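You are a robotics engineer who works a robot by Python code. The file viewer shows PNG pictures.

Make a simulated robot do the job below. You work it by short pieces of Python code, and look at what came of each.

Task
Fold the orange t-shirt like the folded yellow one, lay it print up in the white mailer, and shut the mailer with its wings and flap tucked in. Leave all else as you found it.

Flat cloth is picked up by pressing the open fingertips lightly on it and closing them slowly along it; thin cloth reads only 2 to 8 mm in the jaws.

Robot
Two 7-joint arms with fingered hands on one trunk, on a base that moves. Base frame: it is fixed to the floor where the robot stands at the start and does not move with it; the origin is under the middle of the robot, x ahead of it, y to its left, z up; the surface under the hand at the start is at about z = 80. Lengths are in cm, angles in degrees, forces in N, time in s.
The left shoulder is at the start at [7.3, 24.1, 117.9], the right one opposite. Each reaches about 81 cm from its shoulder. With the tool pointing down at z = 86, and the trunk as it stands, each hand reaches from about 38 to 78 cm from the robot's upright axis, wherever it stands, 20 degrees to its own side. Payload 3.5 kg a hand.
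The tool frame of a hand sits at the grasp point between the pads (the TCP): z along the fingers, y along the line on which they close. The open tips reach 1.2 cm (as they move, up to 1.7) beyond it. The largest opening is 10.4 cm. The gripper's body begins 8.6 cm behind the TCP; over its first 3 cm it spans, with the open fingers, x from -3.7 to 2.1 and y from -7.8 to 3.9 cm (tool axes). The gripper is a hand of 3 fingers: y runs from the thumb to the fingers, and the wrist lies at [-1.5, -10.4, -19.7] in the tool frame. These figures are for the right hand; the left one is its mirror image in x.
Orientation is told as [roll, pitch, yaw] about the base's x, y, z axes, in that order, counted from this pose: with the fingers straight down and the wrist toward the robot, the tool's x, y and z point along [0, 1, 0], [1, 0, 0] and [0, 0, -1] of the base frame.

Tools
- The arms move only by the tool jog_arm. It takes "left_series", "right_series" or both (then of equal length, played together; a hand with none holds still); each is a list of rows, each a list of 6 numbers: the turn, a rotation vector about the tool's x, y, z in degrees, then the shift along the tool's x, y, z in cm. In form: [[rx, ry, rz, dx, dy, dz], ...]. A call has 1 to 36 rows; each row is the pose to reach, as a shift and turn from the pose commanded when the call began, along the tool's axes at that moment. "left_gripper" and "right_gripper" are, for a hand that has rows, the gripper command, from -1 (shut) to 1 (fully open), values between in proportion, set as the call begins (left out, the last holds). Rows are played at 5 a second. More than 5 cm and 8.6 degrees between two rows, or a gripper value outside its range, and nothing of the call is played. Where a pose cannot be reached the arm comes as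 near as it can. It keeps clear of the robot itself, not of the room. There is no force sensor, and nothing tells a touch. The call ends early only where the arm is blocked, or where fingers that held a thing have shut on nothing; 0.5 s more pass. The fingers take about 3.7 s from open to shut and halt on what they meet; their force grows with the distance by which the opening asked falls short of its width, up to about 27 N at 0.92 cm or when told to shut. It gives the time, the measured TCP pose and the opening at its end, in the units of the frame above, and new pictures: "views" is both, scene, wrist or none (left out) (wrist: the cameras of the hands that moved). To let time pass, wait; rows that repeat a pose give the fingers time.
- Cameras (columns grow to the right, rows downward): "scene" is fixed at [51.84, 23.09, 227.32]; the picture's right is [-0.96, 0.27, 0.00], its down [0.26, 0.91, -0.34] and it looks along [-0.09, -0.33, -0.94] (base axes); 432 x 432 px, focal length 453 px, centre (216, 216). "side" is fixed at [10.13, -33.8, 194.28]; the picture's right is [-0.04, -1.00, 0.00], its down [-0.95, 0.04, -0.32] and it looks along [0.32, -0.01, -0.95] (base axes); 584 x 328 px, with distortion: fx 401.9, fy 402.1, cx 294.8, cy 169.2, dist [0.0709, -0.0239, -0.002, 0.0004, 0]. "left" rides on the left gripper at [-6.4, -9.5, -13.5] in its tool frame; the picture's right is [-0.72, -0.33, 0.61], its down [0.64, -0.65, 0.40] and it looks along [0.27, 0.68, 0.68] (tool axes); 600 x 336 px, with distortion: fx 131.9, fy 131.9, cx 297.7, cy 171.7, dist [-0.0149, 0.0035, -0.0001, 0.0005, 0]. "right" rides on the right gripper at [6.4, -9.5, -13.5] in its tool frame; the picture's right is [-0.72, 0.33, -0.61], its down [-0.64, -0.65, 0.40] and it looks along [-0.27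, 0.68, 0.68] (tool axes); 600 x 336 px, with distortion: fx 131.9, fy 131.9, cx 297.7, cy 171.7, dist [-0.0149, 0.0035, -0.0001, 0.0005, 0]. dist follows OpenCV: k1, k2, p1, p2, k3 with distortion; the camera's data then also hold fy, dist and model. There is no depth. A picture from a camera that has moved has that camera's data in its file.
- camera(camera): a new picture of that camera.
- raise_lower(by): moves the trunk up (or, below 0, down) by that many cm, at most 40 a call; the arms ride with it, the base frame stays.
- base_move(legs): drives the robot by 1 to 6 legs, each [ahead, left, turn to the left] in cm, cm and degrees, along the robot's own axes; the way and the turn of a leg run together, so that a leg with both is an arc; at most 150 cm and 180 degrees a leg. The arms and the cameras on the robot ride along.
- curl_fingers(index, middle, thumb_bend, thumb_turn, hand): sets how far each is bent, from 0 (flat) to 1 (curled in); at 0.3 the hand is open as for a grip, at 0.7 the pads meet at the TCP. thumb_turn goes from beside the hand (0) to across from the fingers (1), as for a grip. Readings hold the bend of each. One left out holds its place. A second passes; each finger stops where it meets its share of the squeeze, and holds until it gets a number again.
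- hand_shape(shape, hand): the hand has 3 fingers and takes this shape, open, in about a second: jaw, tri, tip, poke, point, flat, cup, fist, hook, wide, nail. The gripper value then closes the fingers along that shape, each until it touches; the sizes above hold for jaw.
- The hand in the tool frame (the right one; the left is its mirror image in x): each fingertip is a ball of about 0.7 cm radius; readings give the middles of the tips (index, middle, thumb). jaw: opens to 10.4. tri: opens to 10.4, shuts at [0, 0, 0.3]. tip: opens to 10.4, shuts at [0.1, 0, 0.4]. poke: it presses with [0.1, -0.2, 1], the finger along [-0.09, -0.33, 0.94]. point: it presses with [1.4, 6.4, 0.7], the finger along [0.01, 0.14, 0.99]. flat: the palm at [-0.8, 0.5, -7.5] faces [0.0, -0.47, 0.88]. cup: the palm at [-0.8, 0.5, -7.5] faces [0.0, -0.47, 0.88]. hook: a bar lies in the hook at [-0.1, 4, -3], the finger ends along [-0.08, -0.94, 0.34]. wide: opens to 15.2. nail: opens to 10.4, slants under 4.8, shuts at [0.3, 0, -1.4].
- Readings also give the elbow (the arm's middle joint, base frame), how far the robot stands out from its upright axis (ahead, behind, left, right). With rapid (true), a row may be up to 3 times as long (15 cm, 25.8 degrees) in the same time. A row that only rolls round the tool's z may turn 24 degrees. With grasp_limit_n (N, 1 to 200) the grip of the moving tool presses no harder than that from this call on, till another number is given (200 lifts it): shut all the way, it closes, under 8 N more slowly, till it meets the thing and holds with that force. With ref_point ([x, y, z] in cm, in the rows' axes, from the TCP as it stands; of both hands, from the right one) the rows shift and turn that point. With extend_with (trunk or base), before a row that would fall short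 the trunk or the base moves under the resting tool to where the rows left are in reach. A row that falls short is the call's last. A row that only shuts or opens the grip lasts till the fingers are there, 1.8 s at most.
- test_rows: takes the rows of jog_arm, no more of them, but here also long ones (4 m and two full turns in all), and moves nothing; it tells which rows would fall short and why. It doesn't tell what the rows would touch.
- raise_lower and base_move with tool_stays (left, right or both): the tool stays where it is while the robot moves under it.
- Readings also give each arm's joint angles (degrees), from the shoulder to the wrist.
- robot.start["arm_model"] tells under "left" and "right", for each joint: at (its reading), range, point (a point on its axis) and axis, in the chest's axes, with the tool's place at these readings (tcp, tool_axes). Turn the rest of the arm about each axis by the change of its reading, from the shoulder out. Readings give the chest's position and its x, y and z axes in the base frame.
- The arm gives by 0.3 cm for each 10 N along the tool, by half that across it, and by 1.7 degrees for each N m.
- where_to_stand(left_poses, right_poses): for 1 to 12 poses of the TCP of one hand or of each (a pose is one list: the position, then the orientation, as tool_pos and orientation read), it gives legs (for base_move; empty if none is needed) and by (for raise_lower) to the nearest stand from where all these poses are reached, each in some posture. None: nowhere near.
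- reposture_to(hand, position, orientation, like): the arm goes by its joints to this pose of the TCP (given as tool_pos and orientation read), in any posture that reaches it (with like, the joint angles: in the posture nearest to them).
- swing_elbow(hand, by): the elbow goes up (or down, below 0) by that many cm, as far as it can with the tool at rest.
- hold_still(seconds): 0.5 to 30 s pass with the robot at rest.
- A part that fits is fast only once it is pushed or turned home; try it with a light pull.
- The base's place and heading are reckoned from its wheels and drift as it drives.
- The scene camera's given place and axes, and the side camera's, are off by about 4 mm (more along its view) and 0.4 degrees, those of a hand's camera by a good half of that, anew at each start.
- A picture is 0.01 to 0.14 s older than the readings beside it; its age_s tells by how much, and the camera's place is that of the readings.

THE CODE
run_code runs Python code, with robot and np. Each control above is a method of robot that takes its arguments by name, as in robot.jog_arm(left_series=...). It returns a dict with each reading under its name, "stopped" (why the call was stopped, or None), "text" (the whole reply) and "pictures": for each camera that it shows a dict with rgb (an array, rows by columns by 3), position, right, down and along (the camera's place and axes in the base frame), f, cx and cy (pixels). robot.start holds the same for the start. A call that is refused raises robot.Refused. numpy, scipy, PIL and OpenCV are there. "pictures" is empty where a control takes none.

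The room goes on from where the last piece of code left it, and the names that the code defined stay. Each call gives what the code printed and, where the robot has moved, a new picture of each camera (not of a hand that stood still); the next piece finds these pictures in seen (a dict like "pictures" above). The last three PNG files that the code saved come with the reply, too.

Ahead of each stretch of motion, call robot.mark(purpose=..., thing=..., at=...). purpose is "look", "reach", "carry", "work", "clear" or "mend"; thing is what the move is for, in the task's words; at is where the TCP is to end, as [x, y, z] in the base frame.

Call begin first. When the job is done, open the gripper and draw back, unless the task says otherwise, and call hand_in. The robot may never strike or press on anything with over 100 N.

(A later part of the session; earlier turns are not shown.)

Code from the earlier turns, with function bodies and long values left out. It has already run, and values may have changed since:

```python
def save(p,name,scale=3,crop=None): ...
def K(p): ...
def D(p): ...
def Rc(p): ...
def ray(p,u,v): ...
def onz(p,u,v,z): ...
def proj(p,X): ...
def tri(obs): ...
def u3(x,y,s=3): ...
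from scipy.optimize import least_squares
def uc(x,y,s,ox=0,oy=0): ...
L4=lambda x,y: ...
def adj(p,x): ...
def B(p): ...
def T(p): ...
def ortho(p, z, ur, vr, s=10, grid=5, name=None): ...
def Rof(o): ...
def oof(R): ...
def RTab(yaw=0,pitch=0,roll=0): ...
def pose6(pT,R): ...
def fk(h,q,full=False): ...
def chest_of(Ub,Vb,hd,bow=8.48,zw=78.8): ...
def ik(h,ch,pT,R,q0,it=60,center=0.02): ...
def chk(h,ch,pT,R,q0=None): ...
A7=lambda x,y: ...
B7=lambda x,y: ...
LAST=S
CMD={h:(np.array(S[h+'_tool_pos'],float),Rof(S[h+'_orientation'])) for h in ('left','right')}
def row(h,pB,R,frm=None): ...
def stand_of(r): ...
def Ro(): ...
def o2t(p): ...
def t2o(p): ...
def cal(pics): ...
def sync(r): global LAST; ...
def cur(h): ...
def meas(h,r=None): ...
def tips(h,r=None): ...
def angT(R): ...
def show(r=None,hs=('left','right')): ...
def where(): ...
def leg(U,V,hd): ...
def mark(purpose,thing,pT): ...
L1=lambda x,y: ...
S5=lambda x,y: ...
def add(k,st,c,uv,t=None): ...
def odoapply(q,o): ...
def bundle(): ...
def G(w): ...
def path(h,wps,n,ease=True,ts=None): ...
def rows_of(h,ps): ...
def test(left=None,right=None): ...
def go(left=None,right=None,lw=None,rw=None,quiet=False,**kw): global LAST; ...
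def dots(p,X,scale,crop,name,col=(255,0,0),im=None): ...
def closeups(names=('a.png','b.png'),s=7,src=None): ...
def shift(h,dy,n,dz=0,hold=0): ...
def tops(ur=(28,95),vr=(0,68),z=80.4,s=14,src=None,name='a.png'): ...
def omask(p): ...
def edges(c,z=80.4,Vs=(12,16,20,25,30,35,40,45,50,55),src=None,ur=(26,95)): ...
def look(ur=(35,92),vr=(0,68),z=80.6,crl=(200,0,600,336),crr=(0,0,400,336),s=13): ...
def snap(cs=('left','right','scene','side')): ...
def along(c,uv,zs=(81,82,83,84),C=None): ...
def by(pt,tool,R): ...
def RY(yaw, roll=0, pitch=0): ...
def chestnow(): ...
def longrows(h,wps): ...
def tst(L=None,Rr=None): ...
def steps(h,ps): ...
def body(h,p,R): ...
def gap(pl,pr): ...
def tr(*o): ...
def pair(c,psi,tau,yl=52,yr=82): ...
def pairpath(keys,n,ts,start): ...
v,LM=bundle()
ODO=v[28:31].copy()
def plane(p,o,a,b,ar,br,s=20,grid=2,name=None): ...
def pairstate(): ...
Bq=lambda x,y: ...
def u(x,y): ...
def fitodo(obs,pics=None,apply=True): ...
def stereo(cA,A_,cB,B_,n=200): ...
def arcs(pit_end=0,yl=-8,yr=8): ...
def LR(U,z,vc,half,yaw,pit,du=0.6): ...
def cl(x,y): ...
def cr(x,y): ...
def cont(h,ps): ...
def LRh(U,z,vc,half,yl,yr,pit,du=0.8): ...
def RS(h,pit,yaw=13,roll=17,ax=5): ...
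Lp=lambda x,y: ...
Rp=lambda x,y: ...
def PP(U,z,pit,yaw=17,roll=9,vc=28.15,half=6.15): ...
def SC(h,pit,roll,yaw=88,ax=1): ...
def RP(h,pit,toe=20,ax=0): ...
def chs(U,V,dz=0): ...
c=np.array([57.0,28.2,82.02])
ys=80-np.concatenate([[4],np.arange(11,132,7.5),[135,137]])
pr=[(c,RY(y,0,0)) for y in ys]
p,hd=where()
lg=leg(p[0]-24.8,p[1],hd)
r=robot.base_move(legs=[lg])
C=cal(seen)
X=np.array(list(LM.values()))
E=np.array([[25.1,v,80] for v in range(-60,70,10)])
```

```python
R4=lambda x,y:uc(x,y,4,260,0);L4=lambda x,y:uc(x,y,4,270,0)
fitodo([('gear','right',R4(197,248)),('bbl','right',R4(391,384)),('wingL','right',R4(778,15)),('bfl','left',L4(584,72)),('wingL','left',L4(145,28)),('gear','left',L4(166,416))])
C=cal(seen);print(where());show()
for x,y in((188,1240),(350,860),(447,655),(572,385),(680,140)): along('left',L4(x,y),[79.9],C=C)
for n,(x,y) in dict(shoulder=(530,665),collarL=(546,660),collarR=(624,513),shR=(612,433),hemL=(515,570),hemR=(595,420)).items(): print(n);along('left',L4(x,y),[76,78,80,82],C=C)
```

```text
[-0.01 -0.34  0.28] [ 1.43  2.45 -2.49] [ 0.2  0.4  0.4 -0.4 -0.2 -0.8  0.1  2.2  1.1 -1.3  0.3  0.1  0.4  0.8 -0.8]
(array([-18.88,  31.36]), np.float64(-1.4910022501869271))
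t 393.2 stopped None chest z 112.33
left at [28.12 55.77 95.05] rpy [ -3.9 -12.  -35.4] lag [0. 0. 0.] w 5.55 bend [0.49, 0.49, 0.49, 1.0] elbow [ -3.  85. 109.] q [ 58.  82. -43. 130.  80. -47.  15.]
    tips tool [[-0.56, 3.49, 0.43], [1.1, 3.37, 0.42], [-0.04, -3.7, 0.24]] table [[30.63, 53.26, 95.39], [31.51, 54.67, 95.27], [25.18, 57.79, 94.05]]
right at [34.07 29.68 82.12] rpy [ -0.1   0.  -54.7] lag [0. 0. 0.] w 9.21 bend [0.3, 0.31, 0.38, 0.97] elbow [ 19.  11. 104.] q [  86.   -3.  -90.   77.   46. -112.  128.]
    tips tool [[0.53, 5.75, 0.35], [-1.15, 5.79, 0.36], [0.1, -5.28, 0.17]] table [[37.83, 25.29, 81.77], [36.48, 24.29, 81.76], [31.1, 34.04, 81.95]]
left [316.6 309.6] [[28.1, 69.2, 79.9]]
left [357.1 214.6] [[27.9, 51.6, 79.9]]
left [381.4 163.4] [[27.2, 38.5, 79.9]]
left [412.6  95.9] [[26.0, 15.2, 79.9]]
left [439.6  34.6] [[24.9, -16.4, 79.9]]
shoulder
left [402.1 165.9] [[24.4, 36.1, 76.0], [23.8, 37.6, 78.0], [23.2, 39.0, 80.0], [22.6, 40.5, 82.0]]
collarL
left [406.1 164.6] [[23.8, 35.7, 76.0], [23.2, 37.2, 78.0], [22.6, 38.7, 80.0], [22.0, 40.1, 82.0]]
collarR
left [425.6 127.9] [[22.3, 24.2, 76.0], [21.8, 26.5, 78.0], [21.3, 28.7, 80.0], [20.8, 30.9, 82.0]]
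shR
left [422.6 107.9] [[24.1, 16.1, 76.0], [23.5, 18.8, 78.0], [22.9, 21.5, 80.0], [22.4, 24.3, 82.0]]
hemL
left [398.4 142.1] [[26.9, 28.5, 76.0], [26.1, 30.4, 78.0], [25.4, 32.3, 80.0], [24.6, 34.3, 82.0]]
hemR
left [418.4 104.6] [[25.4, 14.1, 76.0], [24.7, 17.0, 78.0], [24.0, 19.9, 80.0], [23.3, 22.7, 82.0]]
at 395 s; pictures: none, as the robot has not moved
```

```python
def hit(p,uv,z):
    import numpy as np
    f=lambda x: proj(p,B(np.array([[x[0],x[1],z]])))[0]-np.array(uv)
    d=T(np.array(p['along']));o=T(np.array(p['position']))
    g=[(np.linalg.norm(f([u,v])),u,v) for u in np.arange(0,100,10) for v in np.arange(-70,80,10) if (np.array([u,v,z])-o)@d>3]
    return least_squares(f,min(g)[1:]).x
def fit2(obs,edges,pics=None,o0=None,wl=3.0):
    pics=pics or seen;o0=ODO.copy() if o0 is None else np.array(o0,float)
    def rs(o):
        ODO[:]=o;Cc=cal(pics)
        e=[]
        for c,uv in edges:
            L=proj(Cc[c],B(np.array([[25.13,v,79.9] for v in np.arange(-62,68,0.5)])))
            i=np.argmin(np.linalg.norm(L-np.array(uv),axis=1));i=min(max(i,1),len(L)-2);t=L[i+1]-L[i-1];t/=np.linalg.norm(t);dd=np.array(uv)-L[i];e.append(t[0]*dd[1]-t[1]*dd[0])
        return np.concatenate([proj(Cc[c],B(np.array([LM[k] if isinstance(k,str) else k],float)))[0]-np.array(uv) for k,c,uv in obs]+[np.array(e),(o-o0)*0.5])
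    so=least_squares(rs,o0,loss='soft_l1');print(o0,so.x,np.round(rs(so.x),1));ODO[:]=so.x
obs=[('gear','right',R4(197,248)),('bbl','right',R4(391,384)),('wingL','right',R4(778,15)),('bfl','left',L4(584,72)),('wingL','left',L4(145,28)),('gear','left',L4(166,416))]
fit2(obs,[('left',L4(x,y)) for x,y in((188,1240),(350,860),(447,655),(572,385),(680,140))],o0=[-0.01,-0.34,0.28])
C=cal(seen);print(where());show(LAST,['right'])
for x,y in((188,1240),(350,860),(447,655),(572,385),(680,140)): along('left',L4(x,y),[79.9],C=C)
for n,(x,y) in dict(shoulder=(530,665),collarL=(546,660),collarR=(624,513),shR=(612,433),hemL=(515,570),hemR=(595,420)).items(): print(n);along('left',L4(x,y),[76,78,80,82],C=C)
```

```text
[-0.01 -0.34  0.28] [ 0.05  0.37 -0.39] [ 0.6  0.1  0.6 -0.1  0.1 -1.   0.   3.4  1.1 -1.4  0.2 -0.2 -0.8  1.7  0.6 -0.7 -0.4  0.   0.4 -0.3]
(array([-20.51,  28.21]), np.float64(0.6073241833016176))
t 393.2 stopped None chest z 112.33
right at [32.46 28.46 82.12] rpy [ -0.1   0.  -52.6] lag [0. 0. 0.] w 9.21 bend [0.3, 0.31, 0.38, 0.97] elbow [ 18.   9. 104.] q [  86.   -3.  -90.   77.   46. -112.  128.]
    tips tool [[0.53, 5.75, 0.35], [-1.15, 5.79, 0.36], [0.1, -5.28, 0.17]] table [[36.37, 24.21, 81.77], [35.06, 23.16, 81.76], [29.33, 32.71, 81.95]]
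left [316.6 309.6] [[25.0, 67.8, 79.9]]
left [357.1 214.6] [[25.5, 50.2, 79.9]]
left [381.4 163.4] [[25.3, 37.0, 79.9]]
left [412.6  95.9] [[24.9, 13.7, 79.9]]
left [439.6  34.6] [[25.0, -17.9, 79.9]]
shoulder
left [402.1 165.9] [[22.6, 34.6, 76.0], [21.9, 36.0, 78.0], [21.2, 37.4, 80.0], [20.6, 38.8, 82.0]]
collarL
left [406.1 164.6] [[21.9, 34.1, 76.0], [21.3, 35.6, 78.0], [20.7, 37.0, 80.0], [20.1, 38.5, 82.0]]
collarR
left [425.6 127.9] [[20.9, 22.6, 76.0], [20.3, 24.8, 78.0], [19.7, 27.0, 80.0], [19.2, 29.2, 82.0]]
shR
left [422.6 107.9] [[23.0, 14.5, 76.0], [22.3, 17.2, 78.0], [21.6, 19.9, 80.0], [20.9, 22.6, 82.0]]
hemL
left [398.4 142.1] [[25.4, 27.0, 76.0], [24.5, 28.9, 78.0], [23.7, 30.8, 80.0], [22.8, 32.7, 82.0]]
hemR
left [418.4 104.6] [[24.3, 12.6, 76.0], [23.6, 15.4, 78.0], [22.8, 18.3, 80.0], [22.0, 21.1, 82.0]]
at 395 s; pictures: none, as the robot has not moved
```

```python
p0,R0r=cur('right');pl0,Rl0=cur('left')
a=[(p0+[-0.6,0,0],R0r),(p0+[-1.3,0,0],R0r),(p0+[-1.7,0,0],R0r),(p0+[-1.75,0,0.5],R0r)]
sv=dict(CMD);cont('right',a)
PL=([14,34.5,80.5],RP('left',-88));PR=([14,21,80.5],RP('right',-88))
a2=path('right',[(p0+[-2,-0.3,4.5],RY(-45,0,-3)),([24,23,89],RY(-15,10,-38)),([16,21,86],RP('right',-70)),PR],24,ts=np.array([4,11.5,18.5,24.]))
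CMD.update(sv);pr=a+a2
pl=path('left',[([23,50,93],RY(-25,-12,-25)),([17,40,87],RP('left',-65)),PL],28,ts=np.array([10,20,28.]))
print(gap(pl,pr),steps('left',pl),steps('right',pr))
ch=chestnow();q=np.array(LAST['right_joint angles'],float)
for P,R in pr[::4]+[pr[-1]]: q=chk('right',ch,P.round(1),R,q)
print(test(pl,pr))
```

```text
[ 9.8  9.5  9.3  9.   8.6  8.3  7.9  7.6  7.4  7.2  7.2  7.6  8.6 10.  11.1 10.5  9.9  9.5  9.4  9.5  9.2  8.5  7.8  7.2  6.7  6.3  6.   5.7] (np.float64(1.87), np.float64(5.84)) (np.float64(1.78), np.float64(8.94))
right [31.9 28.5 82.1] err 0.00 margin 14 [ 100.   -4. -107.   78.   66. -101.  138.] elbow [ 19.  10. 110.]
right [30.7 28.5 83.3] err 0.00 margin 17 [ 105.   -5. -111.   83.   72.  -98.  141.] elbow [ 19.  10. 113.]
right [30.5 28.2 86.5] err 0.00 margin 19 [ 111.   -2. -112.   91.   72.  -96.  141.] elbow [ 19.   9. 116.]
right [27.5 25.3 88.5] err 0.00 margin 9 [ 110.    6. -114.  120.   48. -106.  153.] elbow [ 19.   4. 115.]
right [22.  22.3 88.7] err 0.00 margin 6 [  53.   28.  -96.  138.  -47. -109.   97.] elbow [ 7. -7. 91.]
right [16.3 21.  86.3] err 0.00 margin 16 [ 31.  44. -96. 128. -93. -80. 108.] elbow [ -3. -14.  89.]
right [14.4 21.  82.9] err 0.00 margin 32 [  22.   39.  -91.  109. -115.  -83.  121.] elbow [ -6. -12.  87.]
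right [14.  21.  80.5] err 0.00 margin 27 [  20.   35.  -89.   97. -121.  -88.  126.] elbow [ -7. -11.  86.]
['left hand would fall short: row 9, 10, 11, 12, 13, 14, 15, 16, 17, 18, 19, 20, 21, 22, 23, 24, 25, 26, 27, 28 (row 9: joint 4 at its end (1 is at the shoulder); short by 0.9 cm and 3.0 degrees; another posture of the arm reaches the last pose; with extend_with the robot looks for a place from which the rows are in reach)', 'right hand would fall short: row 16, 17, 18, 19, 20, 21, 22, 23, 24, 25, 26, 27, 28 (row 16: joint 6, 7 at its end (1 is at the shoulder); short by 0.9 cm and 4.0 degrees; another posture of the arm reaches the last pose; with extend_with the robot looks for a place from which the rows are in reach)']
False
at 397 s; pictures: scene, side
```

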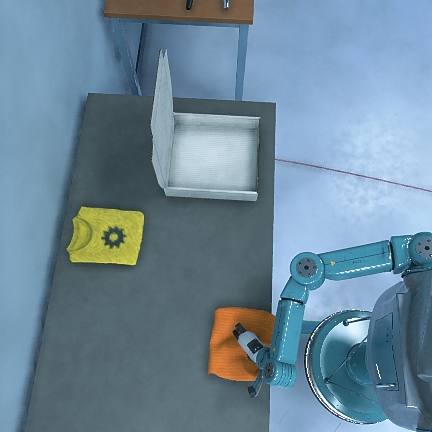

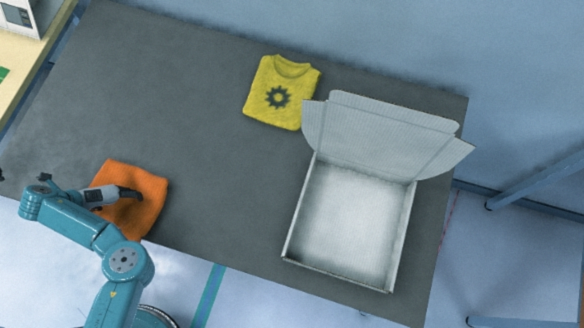

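```python
sv=dict(CMD);cont('right',a)
a2=path('right',[(p0+[-1.8,-0.3,4.5],RY(-44,0,0)),([31,20.5,89.5],RP('right',-12))],13,ts=np.array([3.5,13.]))
CMD.update(sv);pr=a+a2
pl=path('left',[([29,51,93.5],RY(-28,-13,-10)),([31,38,89.5],RP('left',-12))],17,ts=np.array([11,17.]))
print(gap(pl,pr),steps('left',pl),steps('right',pr))
if test(pl,pr) and gap(pl,pr).min()>2 and steps('right',pr)[1]<8.6:
    mark('reach','orange t-shirt: overhanging collar end',[14,21,80.5])
    go(pl,pr)
    p,hd=where();lg=leg(p[0]-13,p[1],hd);print(lg)
    r=robot.base_move(legs=[lg]);sync(r);show();print(where())
    seen=snap();C=cal(seen)
    save(seen['right'],'R.png',2); save(seen['left'],'L.png',2)
    tops((10,55),(8,48),81,16,name='tops.png')
```

```text
[ 9.8  9.5  9.3  9.   8.7  8.4  8.3  8.3  8.5  9.3 10.7 12.1 11.3 10.4  9.9  9.7  9.7] (np.float64(2.61), np.float64(4.98)) (np.float64(1.17), np.float64(6.99))
['every row is in reach']
t 403.3 stopped None chest z 112.34
left at [30.97 38.01 89.55] rpy [-20.1 -12.1   0.2] lag [-0.03  0.01  0.05] w 5.55 bend [0.49, 0.49, 0.49, 1.0] elbow [ 6. 70. 95.] q [ 55.  39. -52. 129.  24. -78.  72.]
    tips tool [[-0.56, 3.49, 0.43], [1.1, 3.37, 0.42], [-0.04, -3.7, 0.24]] table [[34.43, 37.35, 90.07], [34.43, 38.91, 89.5], [27.4, 37.88, 88.57]]
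right at [30.98 20.52 89.48] rpy [ 19.9 -12.2   0.2] lag [-0.02  0.02 -0.02] w 9.87 bend [0.3, 0.31, 0.33, 0.97] elbow [ 13. -15. 111.] q [ 102.   44. -106.  129.   26.  -64.  110.]
    tips tool [[0.53, 5.75, 0.35], [-1.15, 5.79, 0.36], [-0.02, -5.87, 0.21]] table [[36.63, 21.16, 90.55], [36.8, 19.58, 89.99], [25.28, 20.55, 88.04]]
[-12.999269693484642, 0.13779490575384024, 0.0]
t 404.9 stopped None chest z 112.34
left at [17.97 38.08 89.55] rpy [-20.1 -12.2   0.4] lag [0. 0. 0.] w 5.55 bend [0.49, 0.49, 0.49, 1.0] elbow [-7. 70. 95.] q [ 55.  39. -52. 129.  24. -78.  72.]
    tips tool [[-0.56, 3.49, 0.43], [1.1, 3.37, 0.42], [-0.04, -3.7, 0.24]] table [[21.43, 37.43, 90.08], [21.42, 38.99, 89.51], [14.4, 37.93, 88.56]]
right at [18.02 20.57 89.52] rpy [ 19.9 -12.2   0.3] lag [0. 0. 0.] w 9.87 bend [0.3, 0.31, 0.33, 0.97] elbow [ -0. -15. 111.] q [ 102.   44. -106.  130.   26.  -64.  110.]
    tips tool [[0.53, 5.75, 0.35], [-1.15, 5.79, 0.36], [-0.02, -5.87, 0.21]] table [[23.67, 21.22, 90.59], [23.84, 19.64, 90.03], [12.32, 20.59, 88.08]]
(array([-33.85,  27.94]), np.float64(1.207324183301619))
at 405 s; pictures: scene, right, left, side, R.png, L.png, tops.png
```

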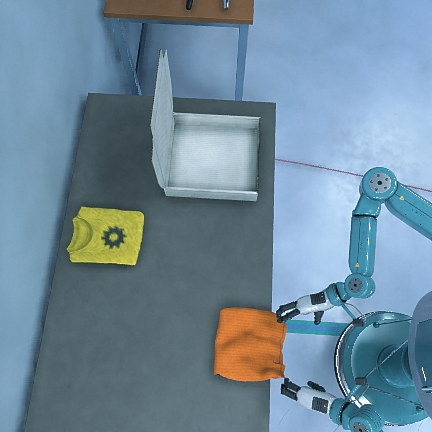

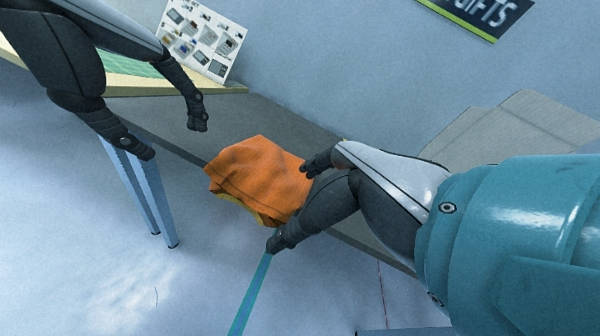

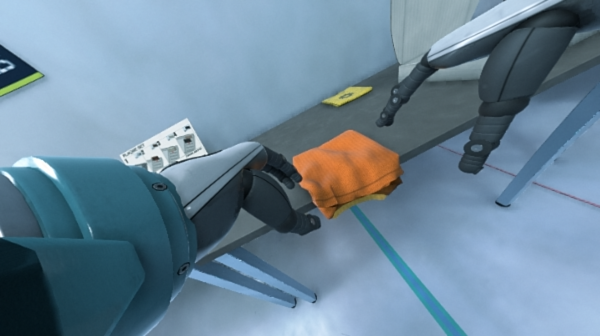

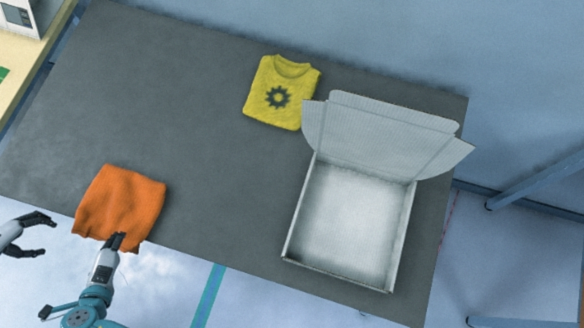

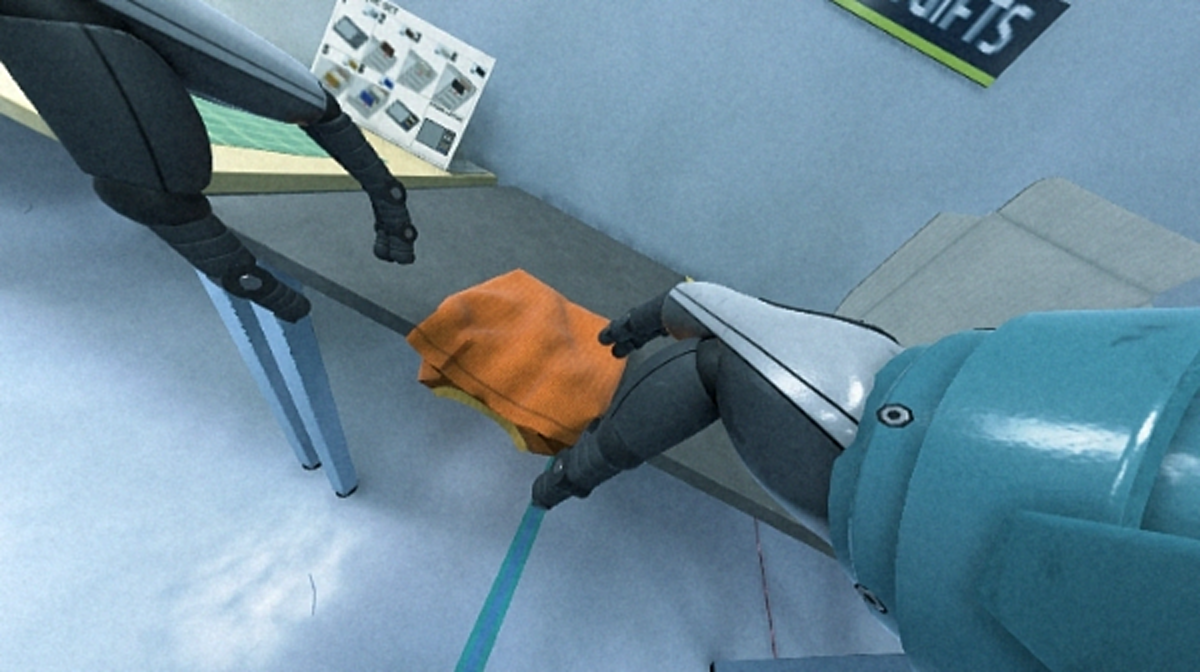

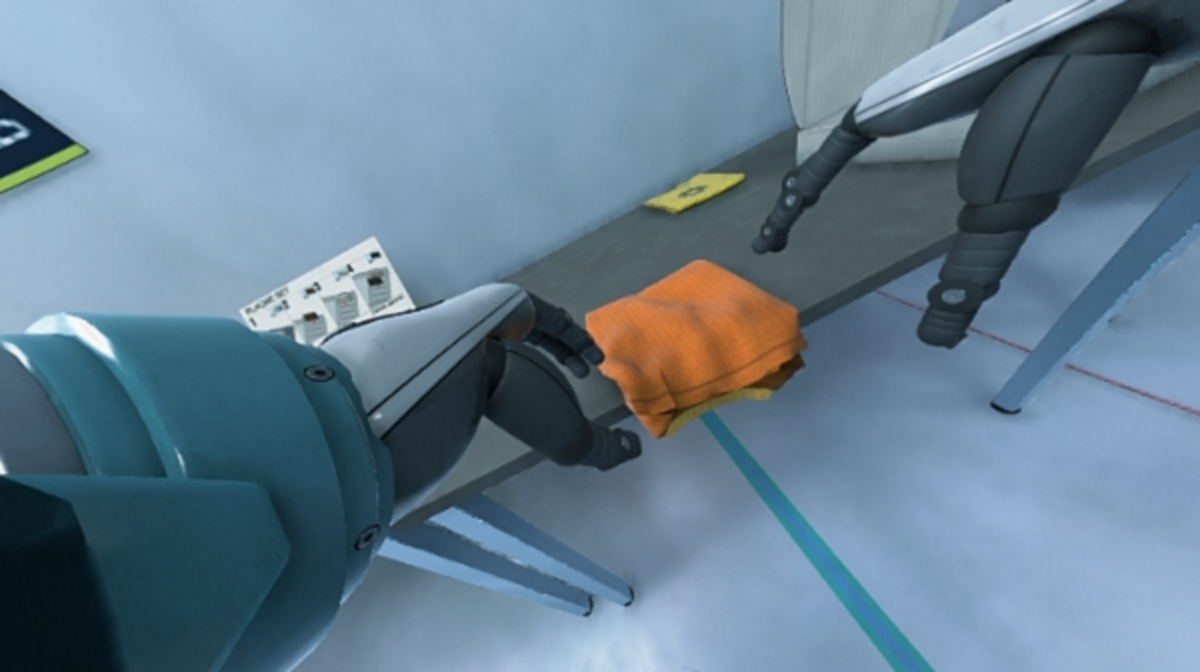

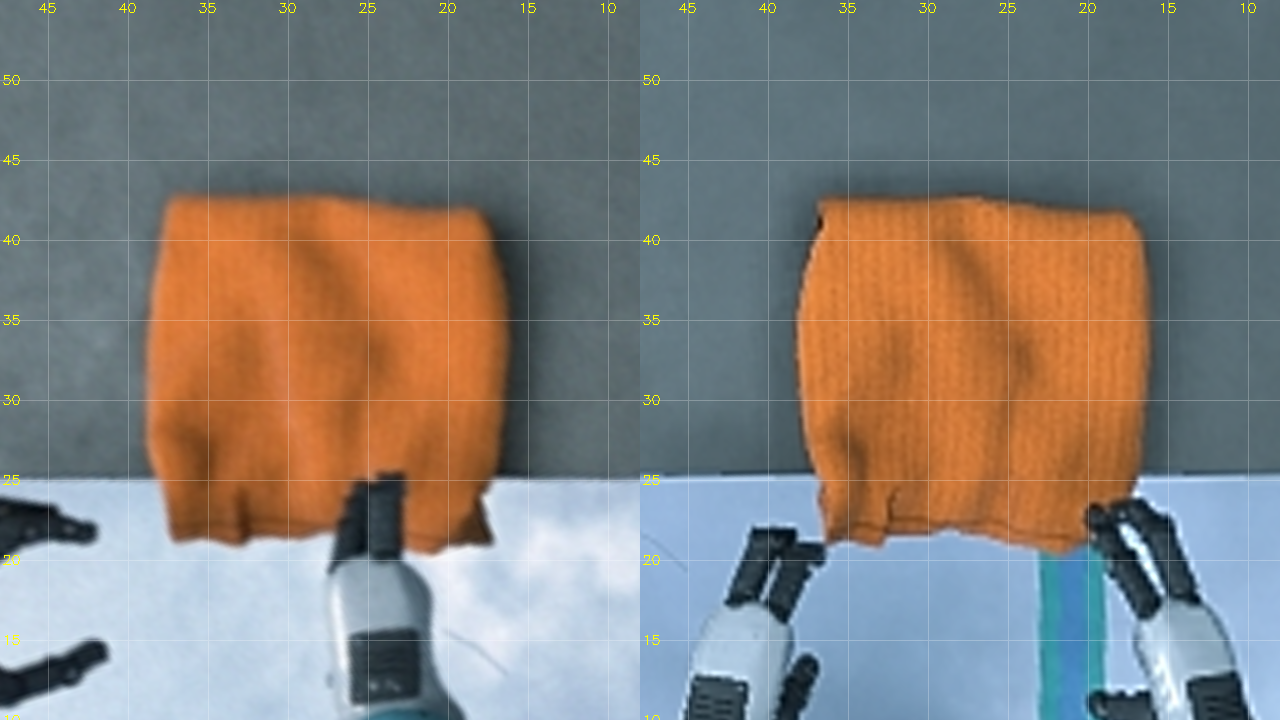

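```python
Lp=lambda x,y:('left',uc(x,y,2));Rp=lambda x,y:('right',uc(x,y,2))
for n,l,r in[('collar L',(668,438),(436,394)),('collar R',(771,399),(522,452)),('shoulder L',(657,437),(419,380)),('hem L',(636,413),(407,338))]: print(n,tr(Lp(*l),Rp(*r)))
save(seen['right'],'R.png',8,(190,120,330,240)); save(seen['left'],'L.png',8,(280,115,420,235))
PL=([15,33.7,78.5],RP('left',-88));PR=([15,20.9,78.5],RP('right',-88))
pl=path('left',[([16,35.5,84],RP('left',-55)),PL],14);pr=path('right',[([16,20.7,84],RP('right',-55)),PR],14)
print(gap(pl,pr),steps('left',pl),steps('right',pr));test(pl,pr)
ch=chestnow()
for h,ps in(('left',pl),('right',pr)):
    q=np.array(LAST[h+'_joint angles'],float)
    for i,(P,R) in enumerate(ps):
        q,e,m,el=ik(h,ch,P,R,q,center=0)
        if i%3==1: print(h,i,q.round(),round(e,2),el.round())
```

```text
collar L (array([22.71, 34.89, 73.85]), [0.0, 0.0])
collar R (array([21.13, 23.09, 74.19]), [0.0, 0.0])
shoulder L (array([21.56, 36.01, 76.7 ]), [0.07, 0.07])
hem L (array([21.01, 36.79, 82.49]), [0.04, 0.04])
[9.5 9.2 8.9 8.5 8.1 7.7 7.3 6.9 6.5 6.1 5.8 5.5 5.2 5. ] (np.float64(1.1), np.float64(6.74)) (np.float64(1.04), np.float64(6.74))
['every row is in reach']
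left 1 [ 49.  40. -55. 132.  11. -73.  74.] 0.0 [-9. 70. 94.]
left 4 [ 36.  40. -59. 131. -22. -60.  81.] 0.0 [-14.  70.  90.]
left 7 [ 22.  35. -59. 118. -69. -46. 103.] 0.0 [-19.  68.  86.]
left 10 [  22.   29.  -65.   96. -110.  -56.  134.] 0.0 [-19.  65.  85.]
left 13 [  26.   21.  -69.   76. -125.  -72.  146.] 0.0 [-17.  61.  84.]
right 1 [  97.   45. -108.  132.   11.  -69.  115.] 0.0 [ -0. -15. 109.]
right 4 [  85.   43. -114.  132.  -22.  -79.  120.] 0.0 [ -1. -14. 104.]
right 7 [  73.   37. -121.  120.  -55.  -88.  126.] 0.0 [ -2. -12.  99.]
right 10 [  64.   29. -125.   98.  -75.  -99.  133.] 0.0 [-3. -8. 94.]
right 13 [  58.   22. -125.   78.  -83. -106.  138.] 0.0 [-4. -4. 91.]
at 405 s; pictures: scene, side, R.png, L.png
```

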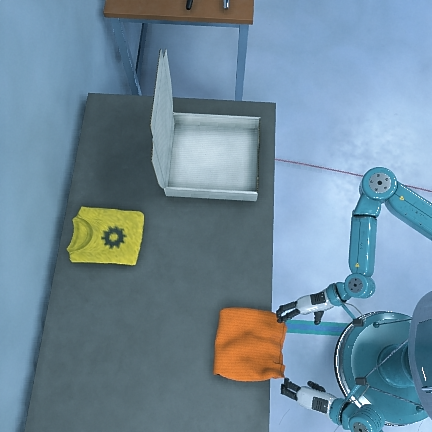

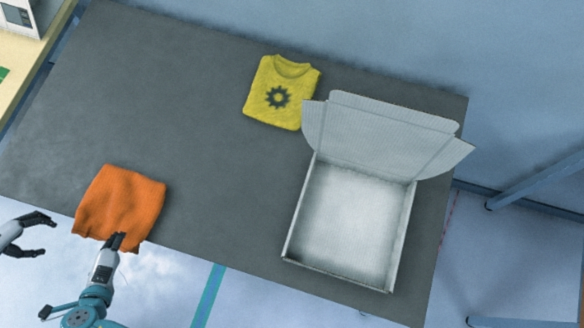

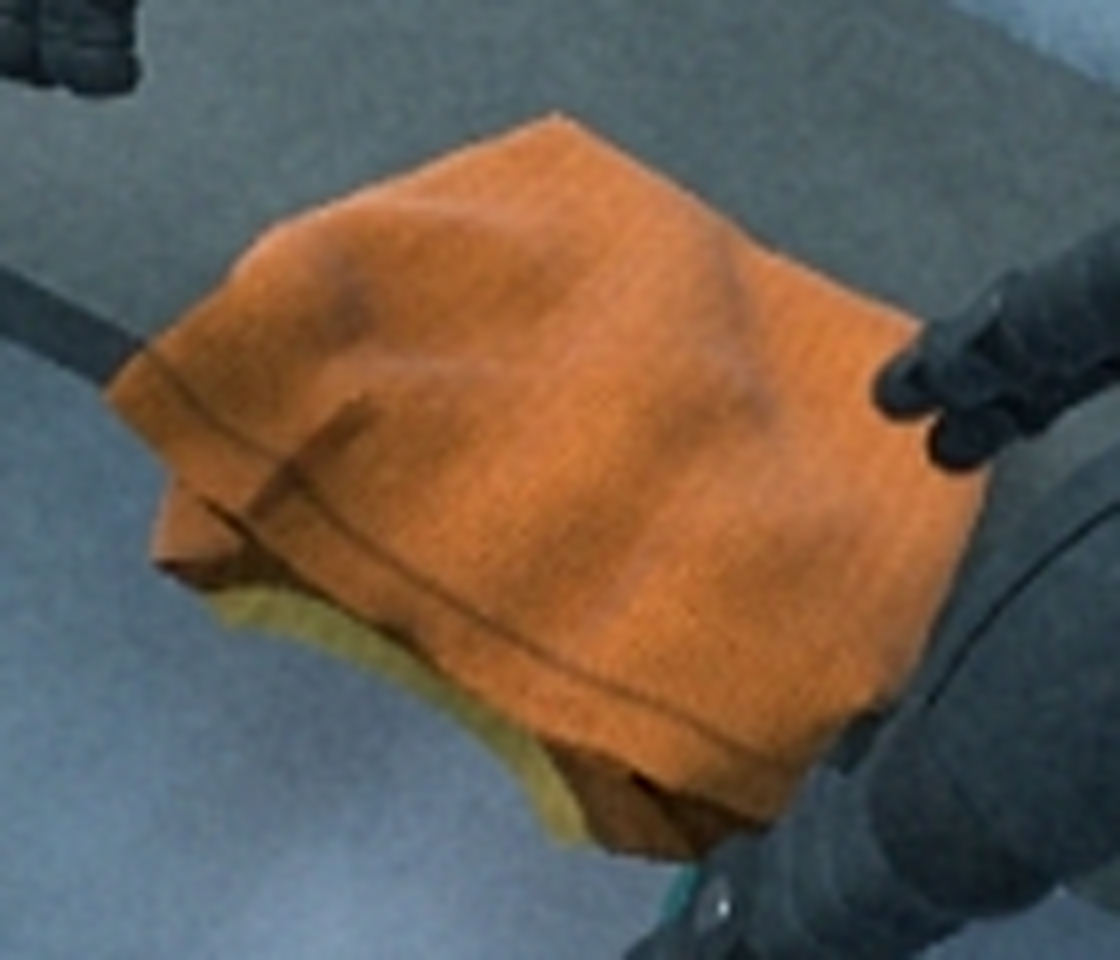

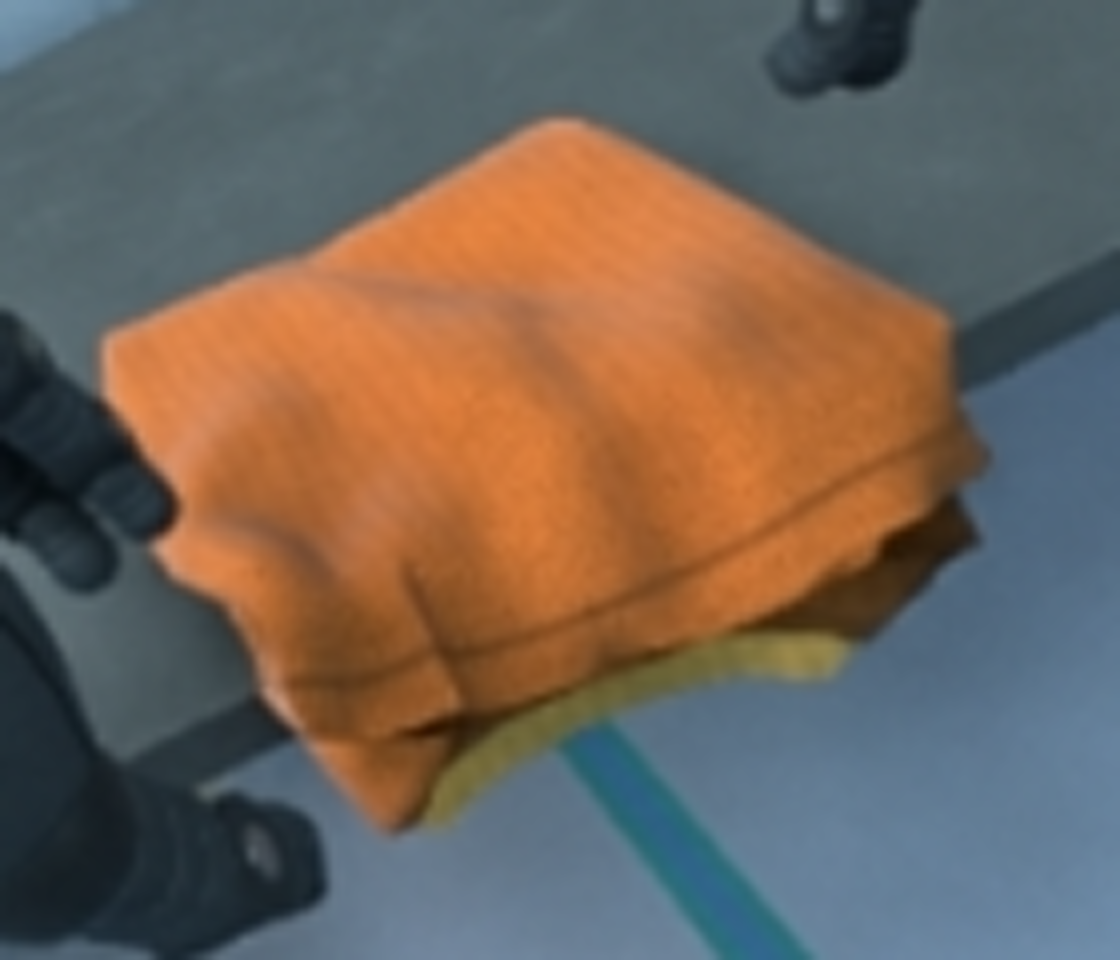

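```python
tb=[0,-5.9,0.2]
# table thickness from the right camera: lower edge of the front face
print([hit(C['right'],uc(60,357,8,190,120),z).round(1) for z in(76,77,78)],[hit(C['right'],uc(70,305,8,190,120),79.9).round(1)])
VL,VR=33.8,21.4
Lw=[([15.5,35.8,84],RP('left',-55)),by([16.5,VL+1.5,72.8],tb,RP('left',-94)),by([21,VL+0.6,72.4],tb,RP('left',-101)),by([25.3,VL,72.5],tb,RP('left',-102))]
Rw=[([15.5,20.0,84],RP('right',-55)),by([16.5,VR-1.5,73.0],tb,RP('right',-94)),by([21,VR-0.6,72.7],tb,RP('right',-101)),by([25.0,VR,72.8],tb,RP('right',-102))]
ts=np.array([7,14,18,22.])
pl=path('left',Lw,22,ts=ts);pr=path('right',Rw,22,ts=ts)
print(gap(pl,pr),steps('left',pl),steps('right',pr));print(test(pl,pr))
for (p,R) in pl[::2]+[pl[-1]]: print((p+T(R@np.array(tb))).round(1),(p+T(R@np.array([0.25,5.8,.35]))).round(1))
```

```text
[array([26.4, 43.7]), array([25.6, 42.9]), array([24.8, 42. ])] [array([24.9, 41.8])]
[9.5 9.3 9.  8.8 8.5 8.3 8.1 8.  7.9 7.9 7.9 7.9 7.8 7.6 7.  6.4 5.9 5.6 5.3 5.1 4.9 4.8] (np.float64(1.38), np.float64(8.11)) (np.float64(1.39), np.float64(8.11))
['left hand would fall short: row 21, 22 (row 21: joint 7 at its end (1 is at the shoulder); short by 0.4 cm and 0.0 degrees; the last pose is in reach with the trunk moved by -5.0 cm; with extend_with the robot looks for a place from which the rows are in reach)']
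False
[12.  37.7 87.3] [23.4 38.  90.3]
[11.6 37.1 85.2] [22.3 37.3 90. ]
[11.5 36.4 82.7] [21.  36.6 89.5]
[11.9 35.9 80. ] [19.6 36.  88.8]
[13.1 35.6 77.3] [18.4 35.8 87.7]
[14.8 35.5 74.6] [17.  35.7 86.1]
[16.3 35.3 72.9] [16.  35.5 84.6]
[18.2 34.9 72.5] [16.8 35.1 84.1]
[21.1 34.4 72.4] [19.  34.6 83.9]
[23.1 34.1 72.4] [20.9 34.3 83.9]
[24.7 33.9 72.5] [22.5 34.1 84. ]
[25.3 33.8 72.5] [23.1 34.  84. ]
at 405 s; pictures: scene, side
```

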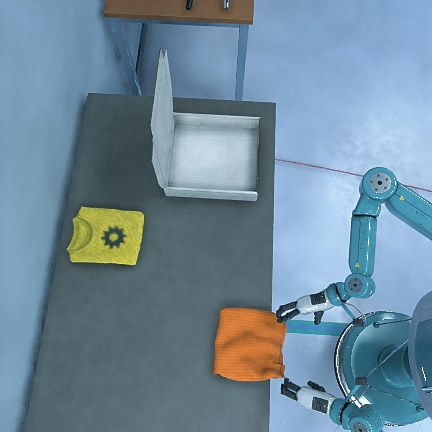

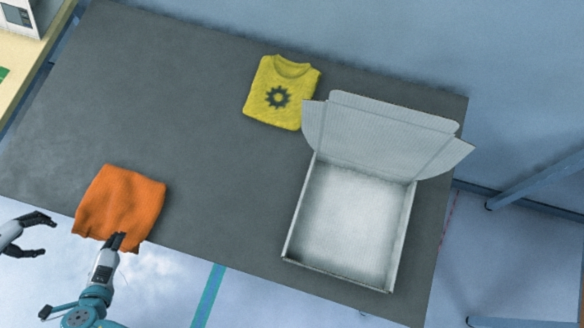

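```python
Lw=[([15.5,35.8,84],RP('left',-55)),by([16.5,VL+1.5,72.8],tb,RP('left',-90)),by([21,VL+0.6,72.4],tb,RP('left',-95)),by([25.2,VL,72.5],tb,RP('left',-95))]
Rw=[([15.5,20.0,84],RP('right',-55)),by([16.5,VR-1.5,73.0],tb,RP('right',-90)),by([21,VR-0.6,72.7],tb,RP('right',-95)),by([24.8,VR,72.8],tb,RP('right',-95))]
pl=path('left',Lw,22,ts=ts);pr=path('right',Rw,22,ts=ts)
print(gap(pl,pr).min(),steps('left',pl),steps('right',pr))
if test(pl,pr):
    mark('reach','orange t-shirt: overhanging collar end',pl[-1][0])
    go(pl,pr,10.3,10.3)
    seen=snap();C=cal(seen)
    save(seen['right'],'R.png',4,(120,60,450,310)); save(seen['left'],'L.png',4,(150,60,480,310))
    tops((10,55),(8,48),81,16,name='tops.png')
```

```text
4.8 (np.float64(1.42), np.float64(7.46)) (np.float64(1.43), np.float64(7.46))
['every row is in reach']
t 410.4 stopped None chest z 112.33
left at [24.6  33.91 78.28] rpy [159.9 -85.  179.8] lag [ 0.11  0.04 -0.08] w 9.75 bend [0.31, 0.3, 0.34, 0.97] elbow [-9. 53. 86.] q [  41.    6.  -71.   36. -127.  -84.  165.]
    tips tool [[-0.56, 5.73, 0.31], [1.17, 5.86, 0.36], [0.09, -5.88, 0.29]] table [[24.2, 33.28, 84.0], [24.83, 34.88, 84.18], [25.42, 33.89, 72.45]]
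right at [24.08 21.31 78.63] rpy [-160.3  -85.1 -179.6] lag [-0.02 -0.02 -0.03] w 9.9 bend [0.3, 0.3, 0.33, 0.97] elbow [-5.  1. 89.] q [  54.   12. -109.   46.  -90.  -97.  157.]
    tips tool [[0.53, 5.75, 0.35], [-1.07, 5.88, 0.42], [-0.02, -5.87, 0.21]] table [[23.73, 21.93, 84.37], [24.34, 20.45, 84.55], [24.78, 21.37, 72.8]]
at 410 s; pictures: scene, right, left, side, R.png, L.png, tops.png
```

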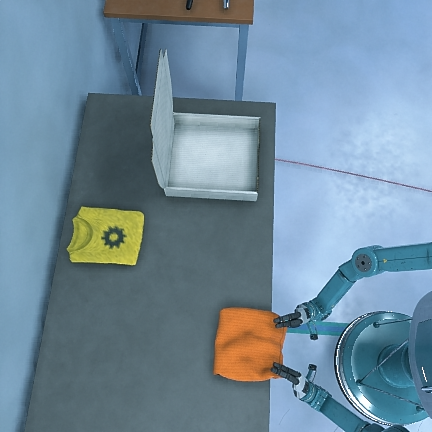

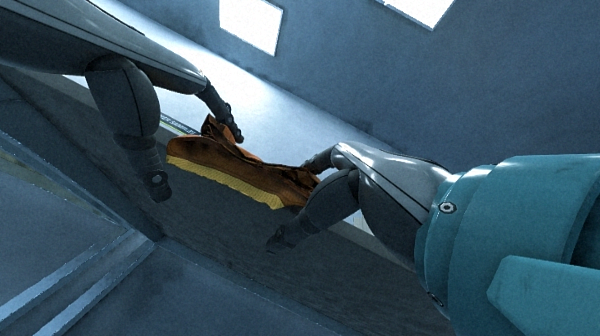

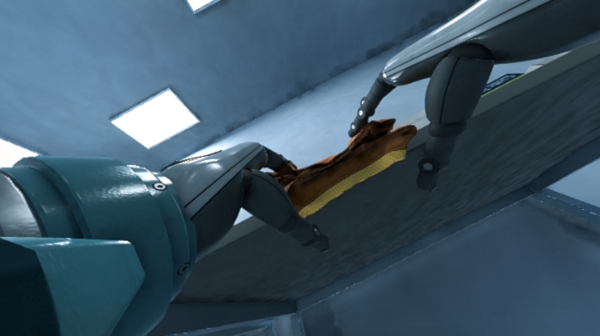

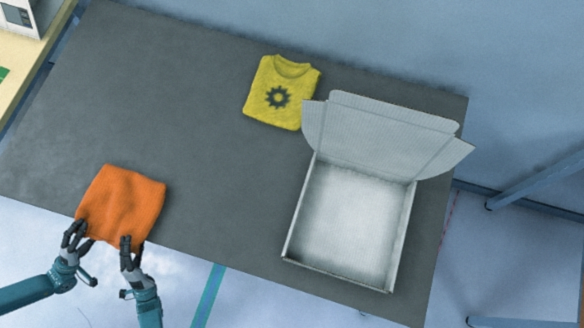

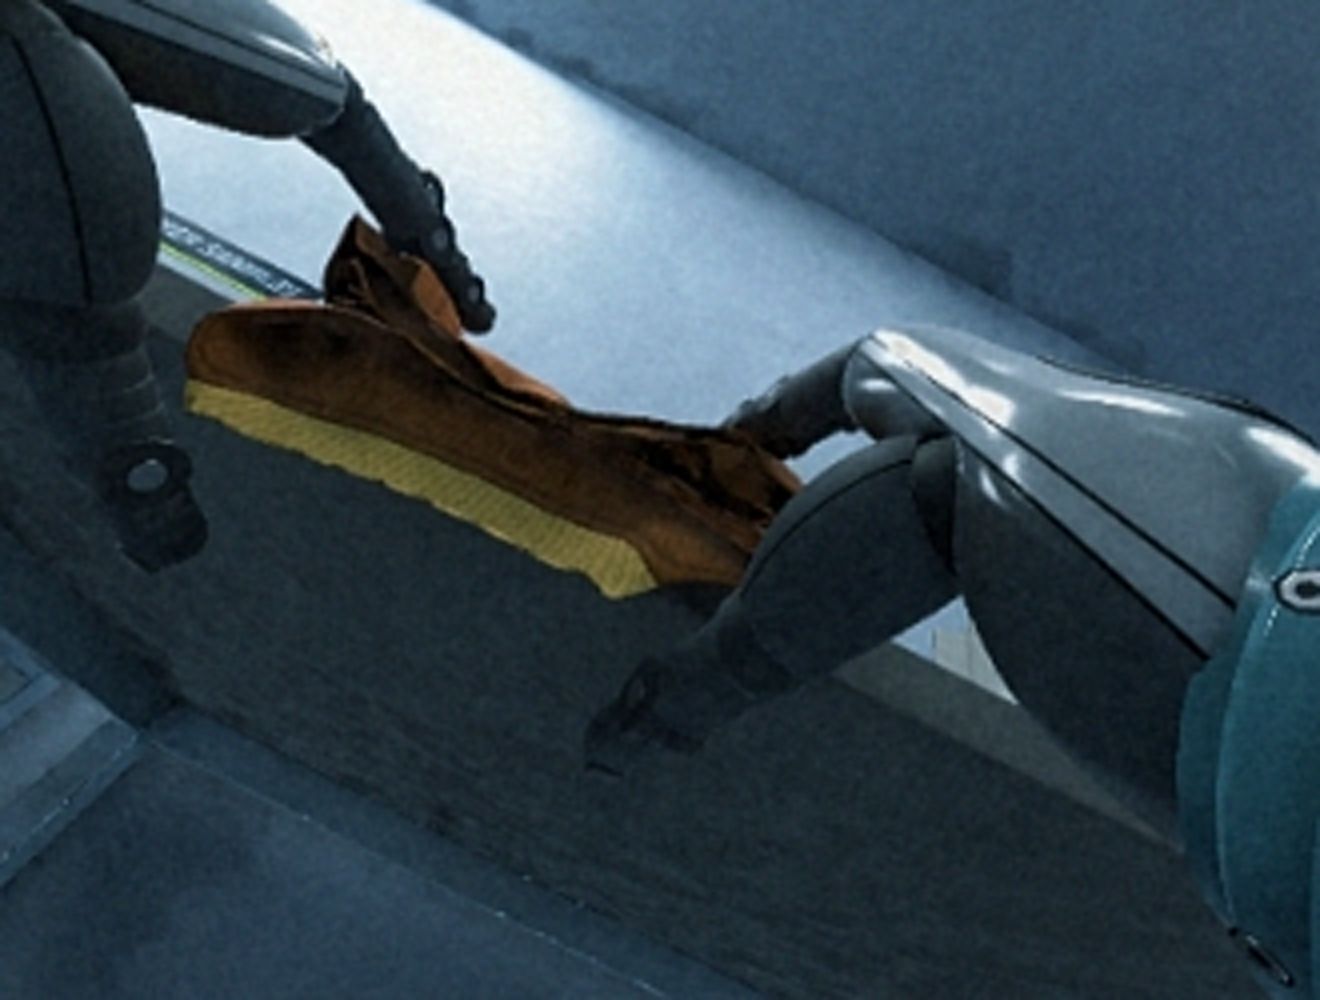

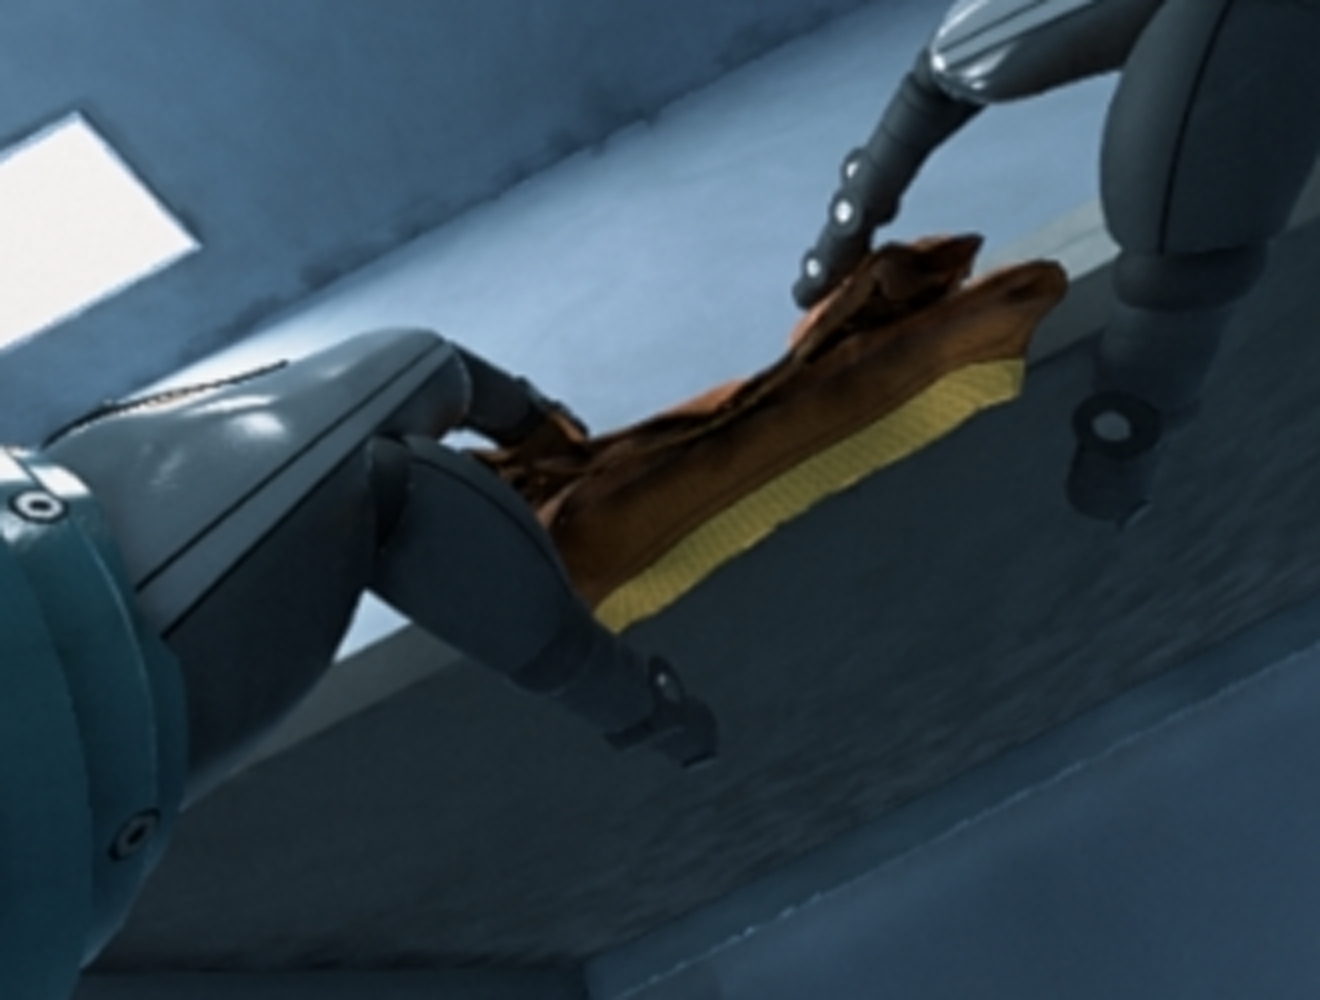

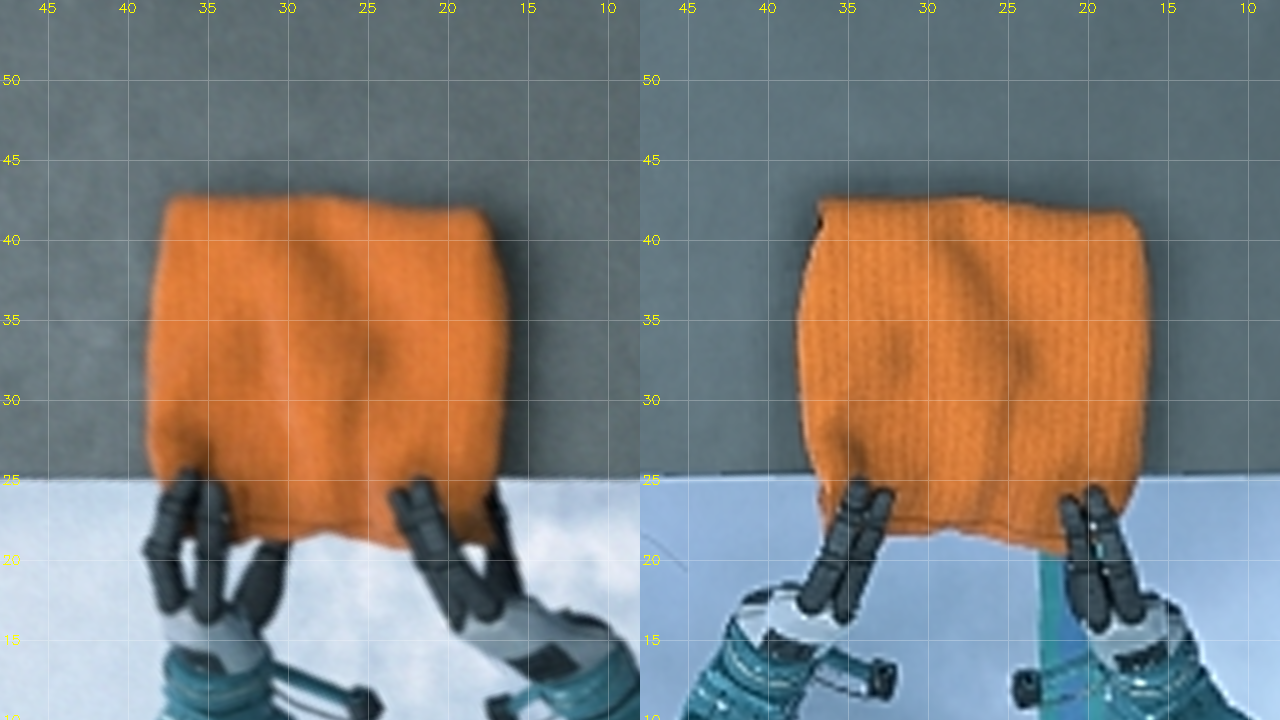

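```python
Lw=[([23.9,33.8,79.2],RP('left',-92)),([22.85,33.7,80.0],RP('left',-88)),([22.85,33.7,80.3],RP('left',-86)),([22.85,33.7,80.3],RP('left',-86))]
Rw=[([23.6,21.5,79.4],RP('right',-92)),([22.85,21.6,80.1],RP('right',-88)),([22.85,21.6,80.3],RP('right',-86)),([22.85,21.6,80.3],RP('right',-86))]
ts=np.array([4,8,13,18.])
pl=path('left',Lw,18,ts=ts,ease=False);pr=path('right',Rw,18,ts=ts,ease=False)
print(gap(pl,pr).min())
if test(pl,pr):
    go(pl,pr,0,0)
    seen=snap();C=cal(seen)
    save(seen['right'],'R.png',4,(120,60,450,310)); save(seen['left'],'L.png',4,(150,60,480,310))
    tops((10,55),(8,48),81,16,name='tops.png')
```

```text
4.3
['every row is in reach']
t 414.5 stopped None chest z 112.34
left at [22.84 33.72 80.3 ] rpy [-22.7 -86.4   2.6] lag [-0.01  0.02  0.  ] w 3.72 bend [0.33, 0.67, 0.61, 1.0] elbow [-12.  59.  85.] q [  35.   18.  -68.   68. -120.  -66.  151.]
    tips tool [[-0.52, 5.35, 0.43], [1.24, 0.87, 0.46], [-0.09, -2.03, 0.36]] table [[23.4, 33.1, 85.63], [23.75, 34.73, 81.11], [23.02, 33.51, 78.26]]
right at [22.79 21.59 80.43] rpy [ 19.9 -86.2  -0.1] lag [-0.06 -0.01  0.13] w 0.0 bend [0.68, 0.69, 0.69, 1.0] elbow [-4. -5. 91.] q [  57.   23. -109.   72.  -86.  -90.  144.]
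    tips tool [[0.97, 0.42, 0.46], [-1.06, 0.88, 0.49], [0.12, -1.48, 0.38]] table [[22.92, 22.65, 80.84], [23.66, 20.75, 81.25], [23.01, 21.83, 78.93]]
at 416 s; pictures: scene, right, left, side, R.png, L.png, tops.png
```

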